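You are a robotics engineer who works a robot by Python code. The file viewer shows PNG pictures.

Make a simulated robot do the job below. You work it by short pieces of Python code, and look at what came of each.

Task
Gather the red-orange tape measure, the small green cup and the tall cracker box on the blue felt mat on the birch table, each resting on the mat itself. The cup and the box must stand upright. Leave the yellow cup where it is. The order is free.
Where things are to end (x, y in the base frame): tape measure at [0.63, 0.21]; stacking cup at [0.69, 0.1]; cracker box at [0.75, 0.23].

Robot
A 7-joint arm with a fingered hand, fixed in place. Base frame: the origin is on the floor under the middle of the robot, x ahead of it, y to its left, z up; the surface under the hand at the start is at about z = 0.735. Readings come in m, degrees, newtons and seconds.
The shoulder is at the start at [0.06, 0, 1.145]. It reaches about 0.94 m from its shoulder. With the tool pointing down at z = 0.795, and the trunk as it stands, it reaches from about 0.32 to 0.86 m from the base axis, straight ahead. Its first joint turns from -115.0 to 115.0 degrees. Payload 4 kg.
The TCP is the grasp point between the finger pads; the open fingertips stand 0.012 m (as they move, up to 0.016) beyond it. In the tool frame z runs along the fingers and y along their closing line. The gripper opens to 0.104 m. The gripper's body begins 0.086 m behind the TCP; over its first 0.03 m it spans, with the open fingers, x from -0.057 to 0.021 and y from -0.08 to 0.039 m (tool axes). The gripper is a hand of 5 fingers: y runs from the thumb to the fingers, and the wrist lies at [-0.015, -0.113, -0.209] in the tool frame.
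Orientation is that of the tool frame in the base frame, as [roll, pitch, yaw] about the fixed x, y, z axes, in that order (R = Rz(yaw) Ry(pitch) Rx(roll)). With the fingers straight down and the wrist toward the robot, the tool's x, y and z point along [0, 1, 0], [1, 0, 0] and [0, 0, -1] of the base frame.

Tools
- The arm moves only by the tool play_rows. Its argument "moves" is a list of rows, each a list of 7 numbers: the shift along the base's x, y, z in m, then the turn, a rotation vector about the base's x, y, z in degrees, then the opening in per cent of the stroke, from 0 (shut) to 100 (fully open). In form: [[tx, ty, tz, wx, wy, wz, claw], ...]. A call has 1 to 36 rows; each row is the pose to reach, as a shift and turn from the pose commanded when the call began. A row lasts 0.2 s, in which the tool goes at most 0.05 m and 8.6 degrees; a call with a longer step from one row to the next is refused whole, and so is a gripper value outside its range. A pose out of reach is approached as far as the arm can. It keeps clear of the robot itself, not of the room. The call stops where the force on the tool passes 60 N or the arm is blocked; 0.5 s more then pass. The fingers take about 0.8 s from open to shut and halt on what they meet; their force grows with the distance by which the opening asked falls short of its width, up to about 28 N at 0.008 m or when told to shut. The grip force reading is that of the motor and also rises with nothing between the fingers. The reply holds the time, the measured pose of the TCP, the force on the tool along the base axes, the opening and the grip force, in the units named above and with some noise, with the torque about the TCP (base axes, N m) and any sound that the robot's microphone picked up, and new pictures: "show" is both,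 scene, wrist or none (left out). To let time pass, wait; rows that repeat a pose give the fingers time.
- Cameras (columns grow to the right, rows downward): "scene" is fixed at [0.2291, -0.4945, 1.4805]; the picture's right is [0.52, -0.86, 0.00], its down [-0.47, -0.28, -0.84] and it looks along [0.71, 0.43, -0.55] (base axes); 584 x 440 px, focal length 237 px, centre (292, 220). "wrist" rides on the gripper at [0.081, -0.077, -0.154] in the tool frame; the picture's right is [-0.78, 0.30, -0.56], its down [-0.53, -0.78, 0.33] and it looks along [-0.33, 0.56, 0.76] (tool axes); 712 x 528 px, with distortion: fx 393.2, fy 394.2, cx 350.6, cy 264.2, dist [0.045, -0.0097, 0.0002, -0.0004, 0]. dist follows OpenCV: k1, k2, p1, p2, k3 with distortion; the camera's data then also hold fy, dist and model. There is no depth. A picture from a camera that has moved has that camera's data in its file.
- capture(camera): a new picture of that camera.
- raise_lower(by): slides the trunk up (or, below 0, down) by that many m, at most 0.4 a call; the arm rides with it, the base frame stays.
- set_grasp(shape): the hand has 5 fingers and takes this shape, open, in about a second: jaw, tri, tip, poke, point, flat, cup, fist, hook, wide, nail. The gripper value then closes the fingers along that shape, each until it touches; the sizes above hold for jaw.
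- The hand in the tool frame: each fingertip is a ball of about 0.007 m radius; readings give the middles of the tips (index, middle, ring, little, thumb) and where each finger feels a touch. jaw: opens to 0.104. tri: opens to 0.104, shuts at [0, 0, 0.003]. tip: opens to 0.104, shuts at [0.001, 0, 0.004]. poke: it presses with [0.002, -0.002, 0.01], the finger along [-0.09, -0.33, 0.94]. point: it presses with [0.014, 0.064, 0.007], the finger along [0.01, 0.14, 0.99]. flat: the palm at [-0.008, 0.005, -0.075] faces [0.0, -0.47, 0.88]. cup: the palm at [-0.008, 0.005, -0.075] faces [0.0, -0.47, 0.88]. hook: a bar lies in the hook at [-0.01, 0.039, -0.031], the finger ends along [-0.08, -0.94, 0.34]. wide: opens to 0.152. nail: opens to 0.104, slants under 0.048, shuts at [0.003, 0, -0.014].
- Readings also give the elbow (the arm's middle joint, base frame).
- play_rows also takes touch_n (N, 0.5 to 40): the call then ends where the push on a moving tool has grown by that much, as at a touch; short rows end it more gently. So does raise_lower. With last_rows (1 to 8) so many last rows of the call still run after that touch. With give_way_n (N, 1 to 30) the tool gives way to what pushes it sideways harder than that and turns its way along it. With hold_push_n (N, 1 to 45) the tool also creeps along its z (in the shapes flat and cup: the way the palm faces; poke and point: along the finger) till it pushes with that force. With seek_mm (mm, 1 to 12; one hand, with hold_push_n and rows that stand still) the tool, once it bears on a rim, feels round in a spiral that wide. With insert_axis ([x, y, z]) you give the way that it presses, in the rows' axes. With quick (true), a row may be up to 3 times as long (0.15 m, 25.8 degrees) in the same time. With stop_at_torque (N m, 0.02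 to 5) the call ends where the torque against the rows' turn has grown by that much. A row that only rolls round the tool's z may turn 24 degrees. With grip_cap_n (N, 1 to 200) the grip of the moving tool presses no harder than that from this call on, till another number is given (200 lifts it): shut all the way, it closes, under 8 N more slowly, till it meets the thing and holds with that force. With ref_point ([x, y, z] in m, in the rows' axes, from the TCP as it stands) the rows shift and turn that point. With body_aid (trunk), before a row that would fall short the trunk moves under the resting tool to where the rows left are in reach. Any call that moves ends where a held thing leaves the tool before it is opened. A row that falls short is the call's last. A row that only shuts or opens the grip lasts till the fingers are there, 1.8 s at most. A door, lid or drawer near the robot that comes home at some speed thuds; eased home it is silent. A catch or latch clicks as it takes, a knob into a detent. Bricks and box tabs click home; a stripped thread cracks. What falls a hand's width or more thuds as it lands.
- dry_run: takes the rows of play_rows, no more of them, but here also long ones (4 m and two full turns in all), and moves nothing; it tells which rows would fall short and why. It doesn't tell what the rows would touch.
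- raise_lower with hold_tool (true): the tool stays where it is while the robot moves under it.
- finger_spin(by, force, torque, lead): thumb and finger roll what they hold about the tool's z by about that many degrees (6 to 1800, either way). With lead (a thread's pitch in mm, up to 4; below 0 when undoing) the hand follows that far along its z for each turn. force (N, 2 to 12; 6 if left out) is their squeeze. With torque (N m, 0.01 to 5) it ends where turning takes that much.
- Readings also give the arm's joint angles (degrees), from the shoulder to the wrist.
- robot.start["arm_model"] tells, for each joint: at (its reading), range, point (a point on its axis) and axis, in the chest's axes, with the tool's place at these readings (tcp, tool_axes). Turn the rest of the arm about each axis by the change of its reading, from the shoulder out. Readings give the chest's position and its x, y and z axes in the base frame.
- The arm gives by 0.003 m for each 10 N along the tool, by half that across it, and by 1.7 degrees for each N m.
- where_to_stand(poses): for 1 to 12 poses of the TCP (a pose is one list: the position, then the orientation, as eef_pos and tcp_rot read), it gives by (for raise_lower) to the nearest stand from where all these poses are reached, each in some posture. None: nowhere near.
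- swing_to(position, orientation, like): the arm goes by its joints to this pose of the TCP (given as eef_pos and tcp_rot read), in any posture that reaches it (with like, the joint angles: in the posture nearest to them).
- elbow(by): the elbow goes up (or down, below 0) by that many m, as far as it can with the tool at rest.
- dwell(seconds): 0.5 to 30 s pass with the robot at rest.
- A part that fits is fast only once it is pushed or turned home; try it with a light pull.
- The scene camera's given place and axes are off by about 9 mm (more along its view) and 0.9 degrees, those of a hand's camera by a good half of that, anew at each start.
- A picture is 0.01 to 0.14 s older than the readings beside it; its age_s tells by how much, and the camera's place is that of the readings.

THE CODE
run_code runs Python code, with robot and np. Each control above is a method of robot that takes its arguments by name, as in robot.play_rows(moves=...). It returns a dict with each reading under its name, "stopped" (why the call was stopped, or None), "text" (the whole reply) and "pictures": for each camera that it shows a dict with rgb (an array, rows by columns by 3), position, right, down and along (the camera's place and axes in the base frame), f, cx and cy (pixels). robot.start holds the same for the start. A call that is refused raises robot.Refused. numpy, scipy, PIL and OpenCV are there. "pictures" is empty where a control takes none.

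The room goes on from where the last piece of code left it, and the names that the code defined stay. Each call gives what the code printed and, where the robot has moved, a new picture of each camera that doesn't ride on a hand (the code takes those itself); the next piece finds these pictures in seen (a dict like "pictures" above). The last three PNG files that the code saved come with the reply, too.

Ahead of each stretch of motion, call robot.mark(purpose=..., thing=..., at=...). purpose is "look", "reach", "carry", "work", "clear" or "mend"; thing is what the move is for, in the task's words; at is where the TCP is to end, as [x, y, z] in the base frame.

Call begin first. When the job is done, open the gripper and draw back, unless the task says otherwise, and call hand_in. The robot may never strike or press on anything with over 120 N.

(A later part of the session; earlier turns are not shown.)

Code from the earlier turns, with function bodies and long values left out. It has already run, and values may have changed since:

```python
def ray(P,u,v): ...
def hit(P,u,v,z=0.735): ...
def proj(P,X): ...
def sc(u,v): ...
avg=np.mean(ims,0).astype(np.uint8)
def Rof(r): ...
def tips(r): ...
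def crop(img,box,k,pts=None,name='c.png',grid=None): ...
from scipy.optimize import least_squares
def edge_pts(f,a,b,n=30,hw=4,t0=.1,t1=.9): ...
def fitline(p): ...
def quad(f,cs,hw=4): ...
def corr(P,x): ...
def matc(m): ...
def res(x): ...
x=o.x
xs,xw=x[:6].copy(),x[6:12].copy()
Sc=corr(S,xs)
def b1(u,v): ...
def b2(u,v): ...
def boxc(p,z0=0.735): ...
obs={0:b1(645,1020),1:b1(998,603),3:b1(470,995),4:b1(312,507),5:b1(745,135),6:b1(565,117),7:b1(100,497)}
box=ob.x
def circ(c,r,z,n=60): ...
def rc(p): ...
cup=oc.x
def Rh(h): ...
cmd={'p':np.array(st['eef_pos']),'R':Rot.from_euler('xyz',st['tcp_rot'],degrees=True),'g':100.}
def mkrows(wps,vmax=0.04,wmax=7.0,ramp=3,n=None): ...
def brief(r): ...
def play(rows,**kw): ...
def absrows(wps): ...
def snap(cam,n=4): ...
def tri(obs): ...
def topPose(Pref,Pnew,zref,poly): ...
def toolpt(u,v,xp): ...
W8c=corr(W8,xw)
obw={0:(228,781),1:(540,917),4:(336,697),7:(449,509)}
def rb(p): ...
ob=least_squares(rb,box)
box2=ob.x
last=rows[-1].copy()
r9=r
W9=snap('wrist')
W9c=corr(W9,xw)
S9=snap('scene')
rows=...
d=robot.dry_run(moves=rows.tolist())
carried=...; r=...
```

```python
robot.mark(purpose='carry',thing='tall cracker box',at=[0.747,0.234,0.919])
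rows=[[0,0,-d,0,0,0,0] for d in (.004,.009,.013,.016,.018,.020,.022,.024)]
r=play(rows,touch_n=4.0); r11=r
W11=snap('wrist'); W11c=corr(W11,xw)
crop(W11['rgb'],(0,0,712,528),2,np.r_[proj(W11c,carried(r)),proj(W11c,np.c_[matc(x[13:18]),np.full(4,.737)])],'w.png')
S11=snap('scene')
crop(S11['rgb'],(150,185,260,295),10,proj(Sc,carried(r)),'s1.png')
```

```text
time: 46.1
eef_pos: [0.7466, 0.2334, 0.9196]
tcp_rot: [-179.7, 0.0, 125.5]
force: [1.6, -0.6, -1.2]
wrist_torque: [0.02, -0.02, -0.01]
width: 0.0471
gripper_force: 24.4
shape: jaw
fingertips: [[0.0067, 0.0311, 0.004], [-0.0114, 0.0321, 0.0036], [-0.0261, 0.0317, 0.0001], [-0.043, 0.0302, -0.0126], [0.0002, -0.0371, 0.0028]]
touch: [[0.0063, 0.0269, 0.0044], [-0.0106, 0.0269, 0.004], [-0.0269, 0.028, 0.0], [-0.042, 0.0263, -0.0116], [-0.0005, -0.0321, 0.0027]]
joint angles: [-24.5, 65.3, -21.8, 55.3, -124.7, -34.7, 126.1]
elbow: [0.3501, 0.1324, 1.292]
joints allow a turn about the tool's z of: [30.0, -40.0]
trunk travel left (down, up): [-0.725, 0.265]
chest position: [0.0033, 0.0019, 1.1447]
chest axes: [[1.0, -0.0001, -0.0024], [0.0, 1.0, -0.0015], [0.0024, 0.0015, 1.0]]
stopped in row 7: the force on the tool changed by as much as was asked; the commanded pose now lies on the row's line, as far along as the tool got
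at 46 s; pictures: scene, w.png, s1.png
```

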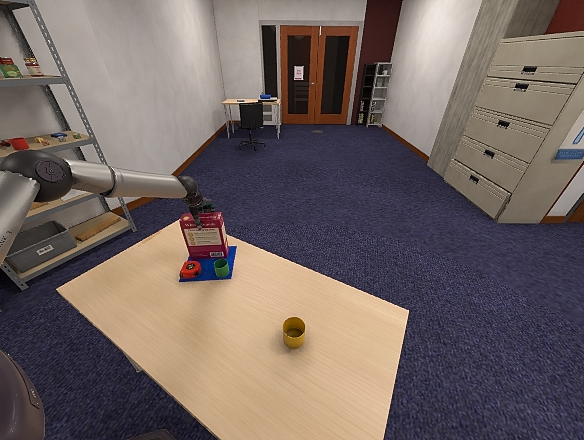

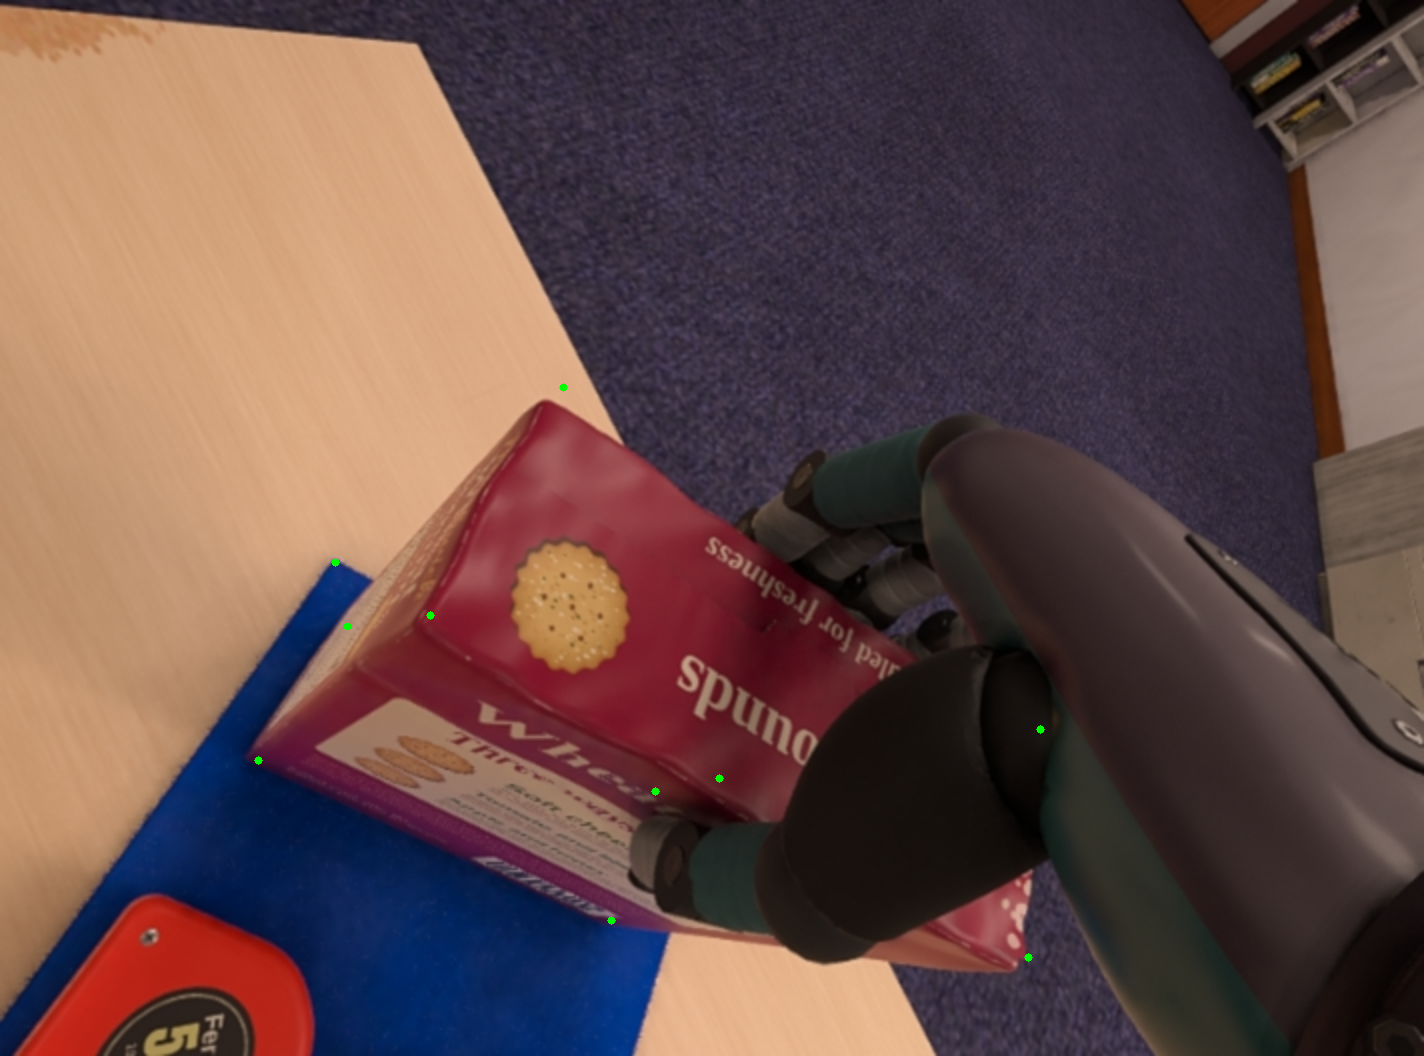

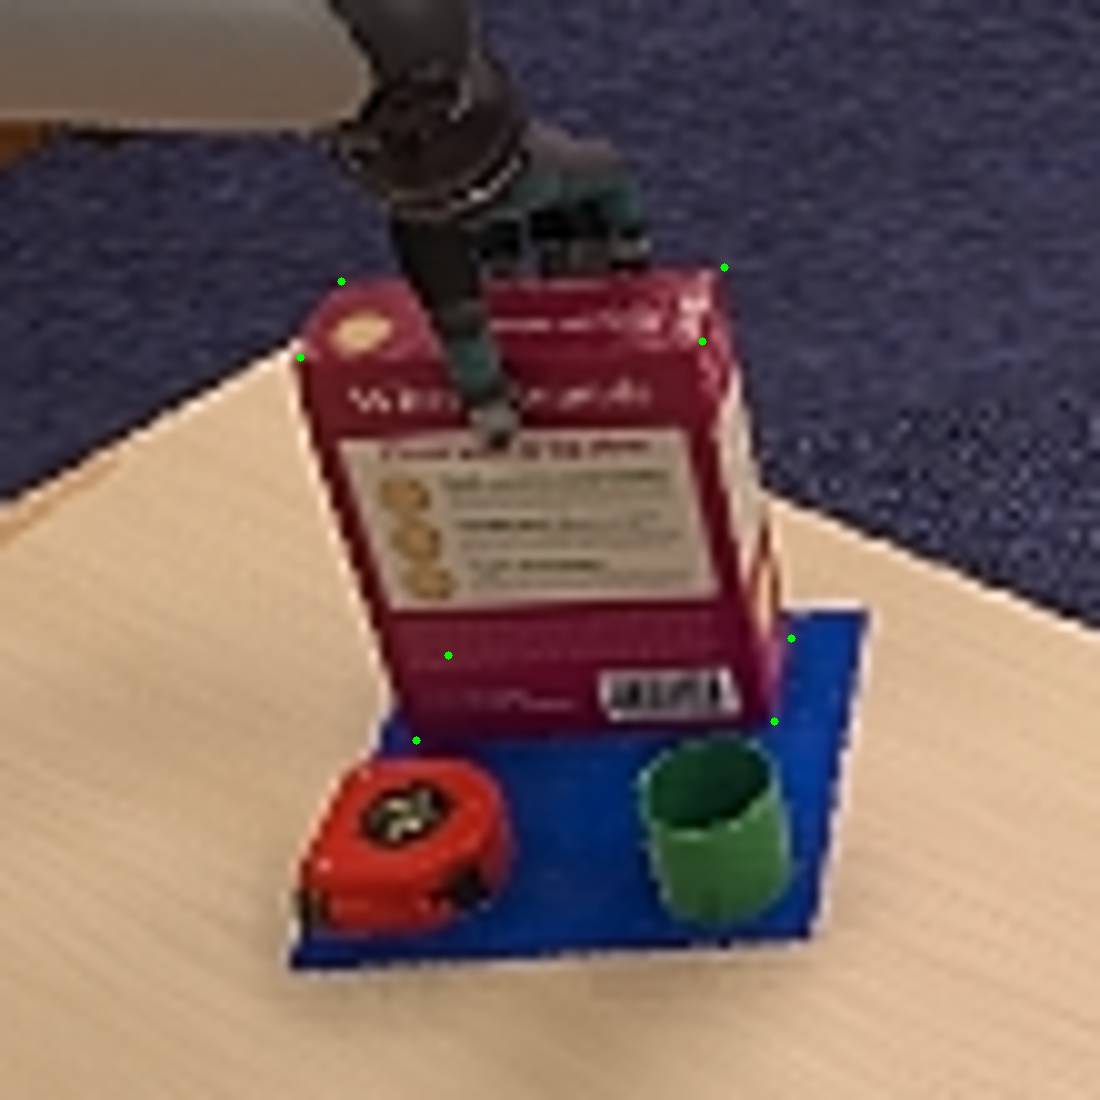

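```python
robot.mark(purpose='clear',thing='tall cracker box',at=[0.66,0.19,1.05])
r=play([[0,0,0,0,0,0,100]])
p=cmd['p'].copy()
r=play(mkrows([(p+[0,0,.05],35.3,100),((.725,.222,1.02),35.3,100),((.66,.19,1.05),35.3,100)],vmax=.035))
W12=snap('wrist'); W12c=corr(W12,xw); S12=snap('scene',6)
bt=[.75,.23,np.radians(35.3-90),*box2[3:]]
pts=np.r_[boxc(bt,.738),circ([.69,.10],cup[2],.738+cup[4],16),[[.63,.21,.774]]]
crop(W12['rgb'],(0,0,712,528),2,proj(W12c,pts),'w.png')
crop(S12['rgb'],(160,195,320,360),7,proj(Sc,pts),'s1.png')
dif=np.abs(S12['rgb'].astype(float)-avg)[315:350,280:308].mean();print('yellow cup diff',dif)
```

```text
time: 51.2
eef_pos: [0.7467, 0.2333, 0.9196]
tcp_rot: [-179.8, 0.0, 125.5]
force: [-0.1, 0.1, -0.8]
mean force: [0.22, 0.02, -0.04]
wrist_torque: [0.01, 0.0, -0.02]
width: 0.0955
gripper_force: 0.0
shape: jaw
fingertips: [[0.0056, 0.0583, 0.0031], [-0.0109, 0.0588, 0.0043], [-0.0278, 0.0595, 0.0014], [-0.0423, 0.0569, -0.0195], [-0.0002, -0.06, 0.001]]
joint angles: [-24.4, 65.4, -21.8, 55.3, -124.6, -34.7, 126.0]
elbow: [0.3521, 0.1303, 1.2931]
joints allow a turn about the tool's z of: [30.0, -40.0]
trunk travel left (down, up): [-0.725, 0.265]
chest position: [0.003, 0.0018, 1.1447]
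chest axes: [[1.0, 0.0, -0.0022], [0.0, 1.0, -0.0014], [0.0022, 0.0014, 1.0]]
time: 53.6
eef_pos: [0.6583, 0.1891, 1.0493]
tcp_rot: [179.9, 0.0, 125.5]
force: [0.3, -0.6, 0.0]
wrist_torque: [0.0, 0.0, -0.01]
width: 0.0955
gripper_force: 0.0
shape: jaw
fingertips: [[0.0056, 0.0583, 0.0031], [-0.0109, 0.0588, 0.0043], [-0.0278, 0.0595, 0.0014], [-0.0423, 0.0569, -0.0195], [-0.0002, -0.06, 0.001]]
joint angles: [-29.3, 40.2, -26.5, 80.2, -126.1, -37.6, 121.3]
elbow: [0.2592, 0.1087, 1.4125]
joints allow a turn about the tool's z of: [40.0, -90.0]
trunk travel left (down, up): [-0.725, 0.265]
chest position: [0.0011, 0.0007, 1.1461]
chest axes: [[1.0, 0.0, -0.0018], [0.0, 1.0, -0.0013], [0.0018, 0.0013, 1.0]]
yellow cup diff 0.8139455782312925
at 55 s; pictures: scene, w.png, s1.png
```

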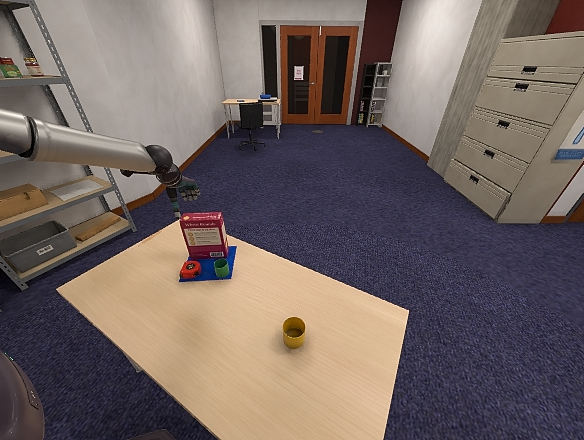

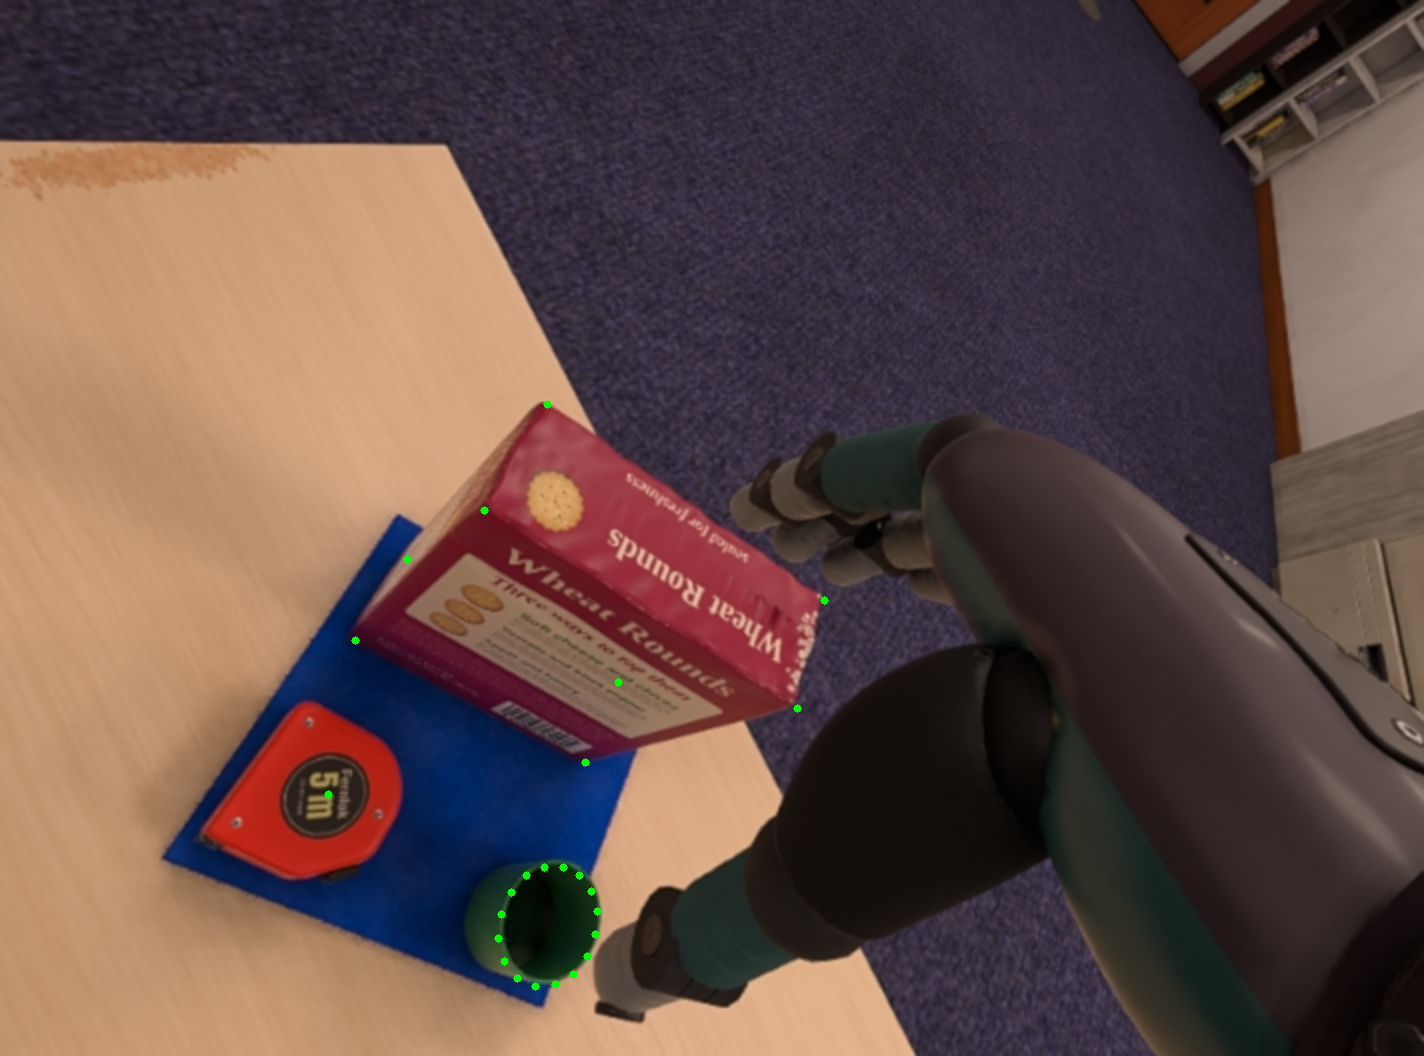

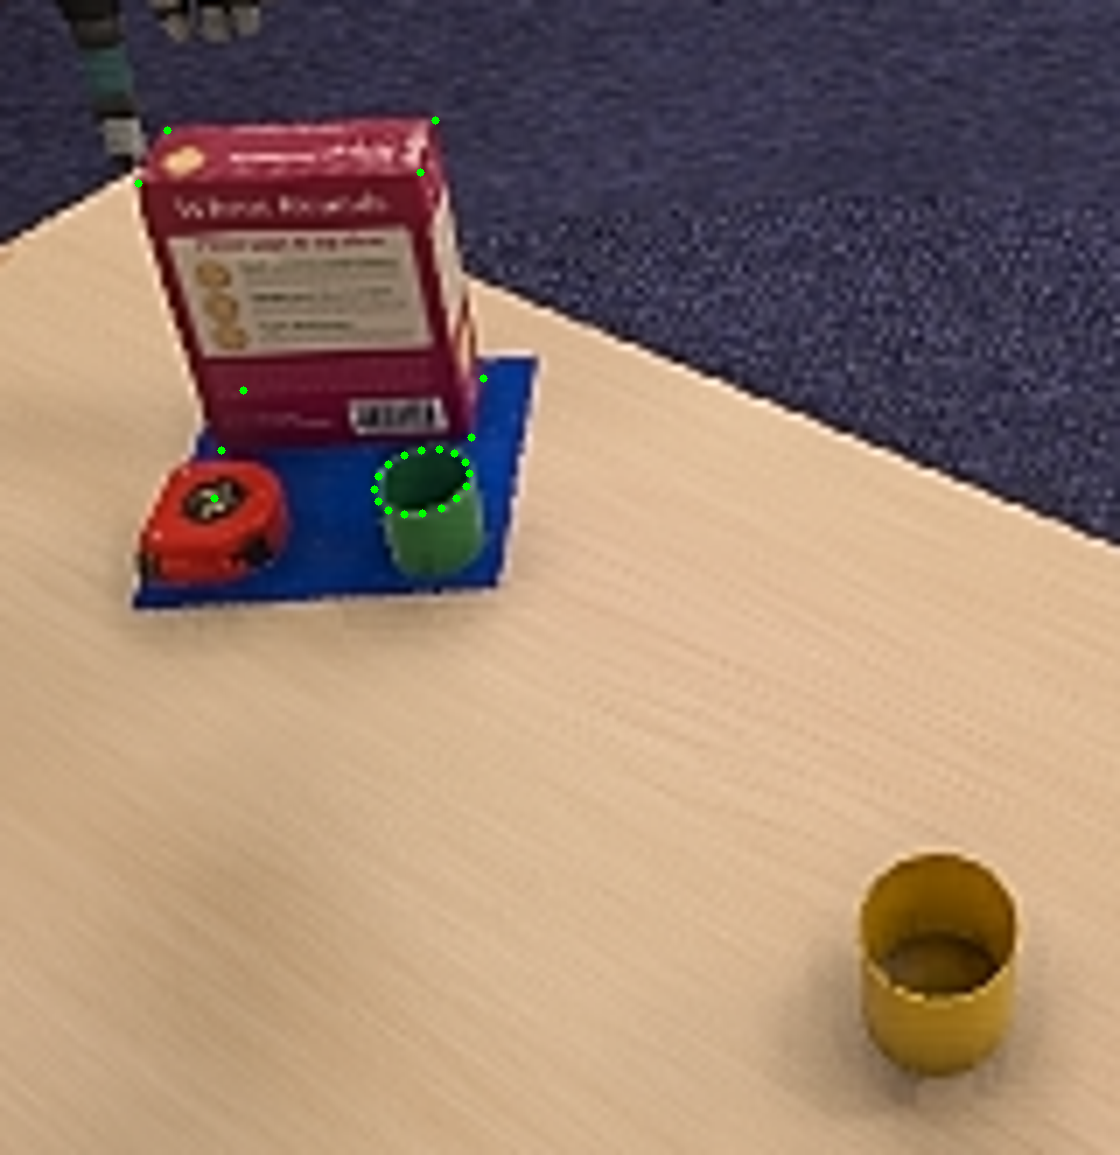

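Request:
hand_in()

```text
Handed in.
```

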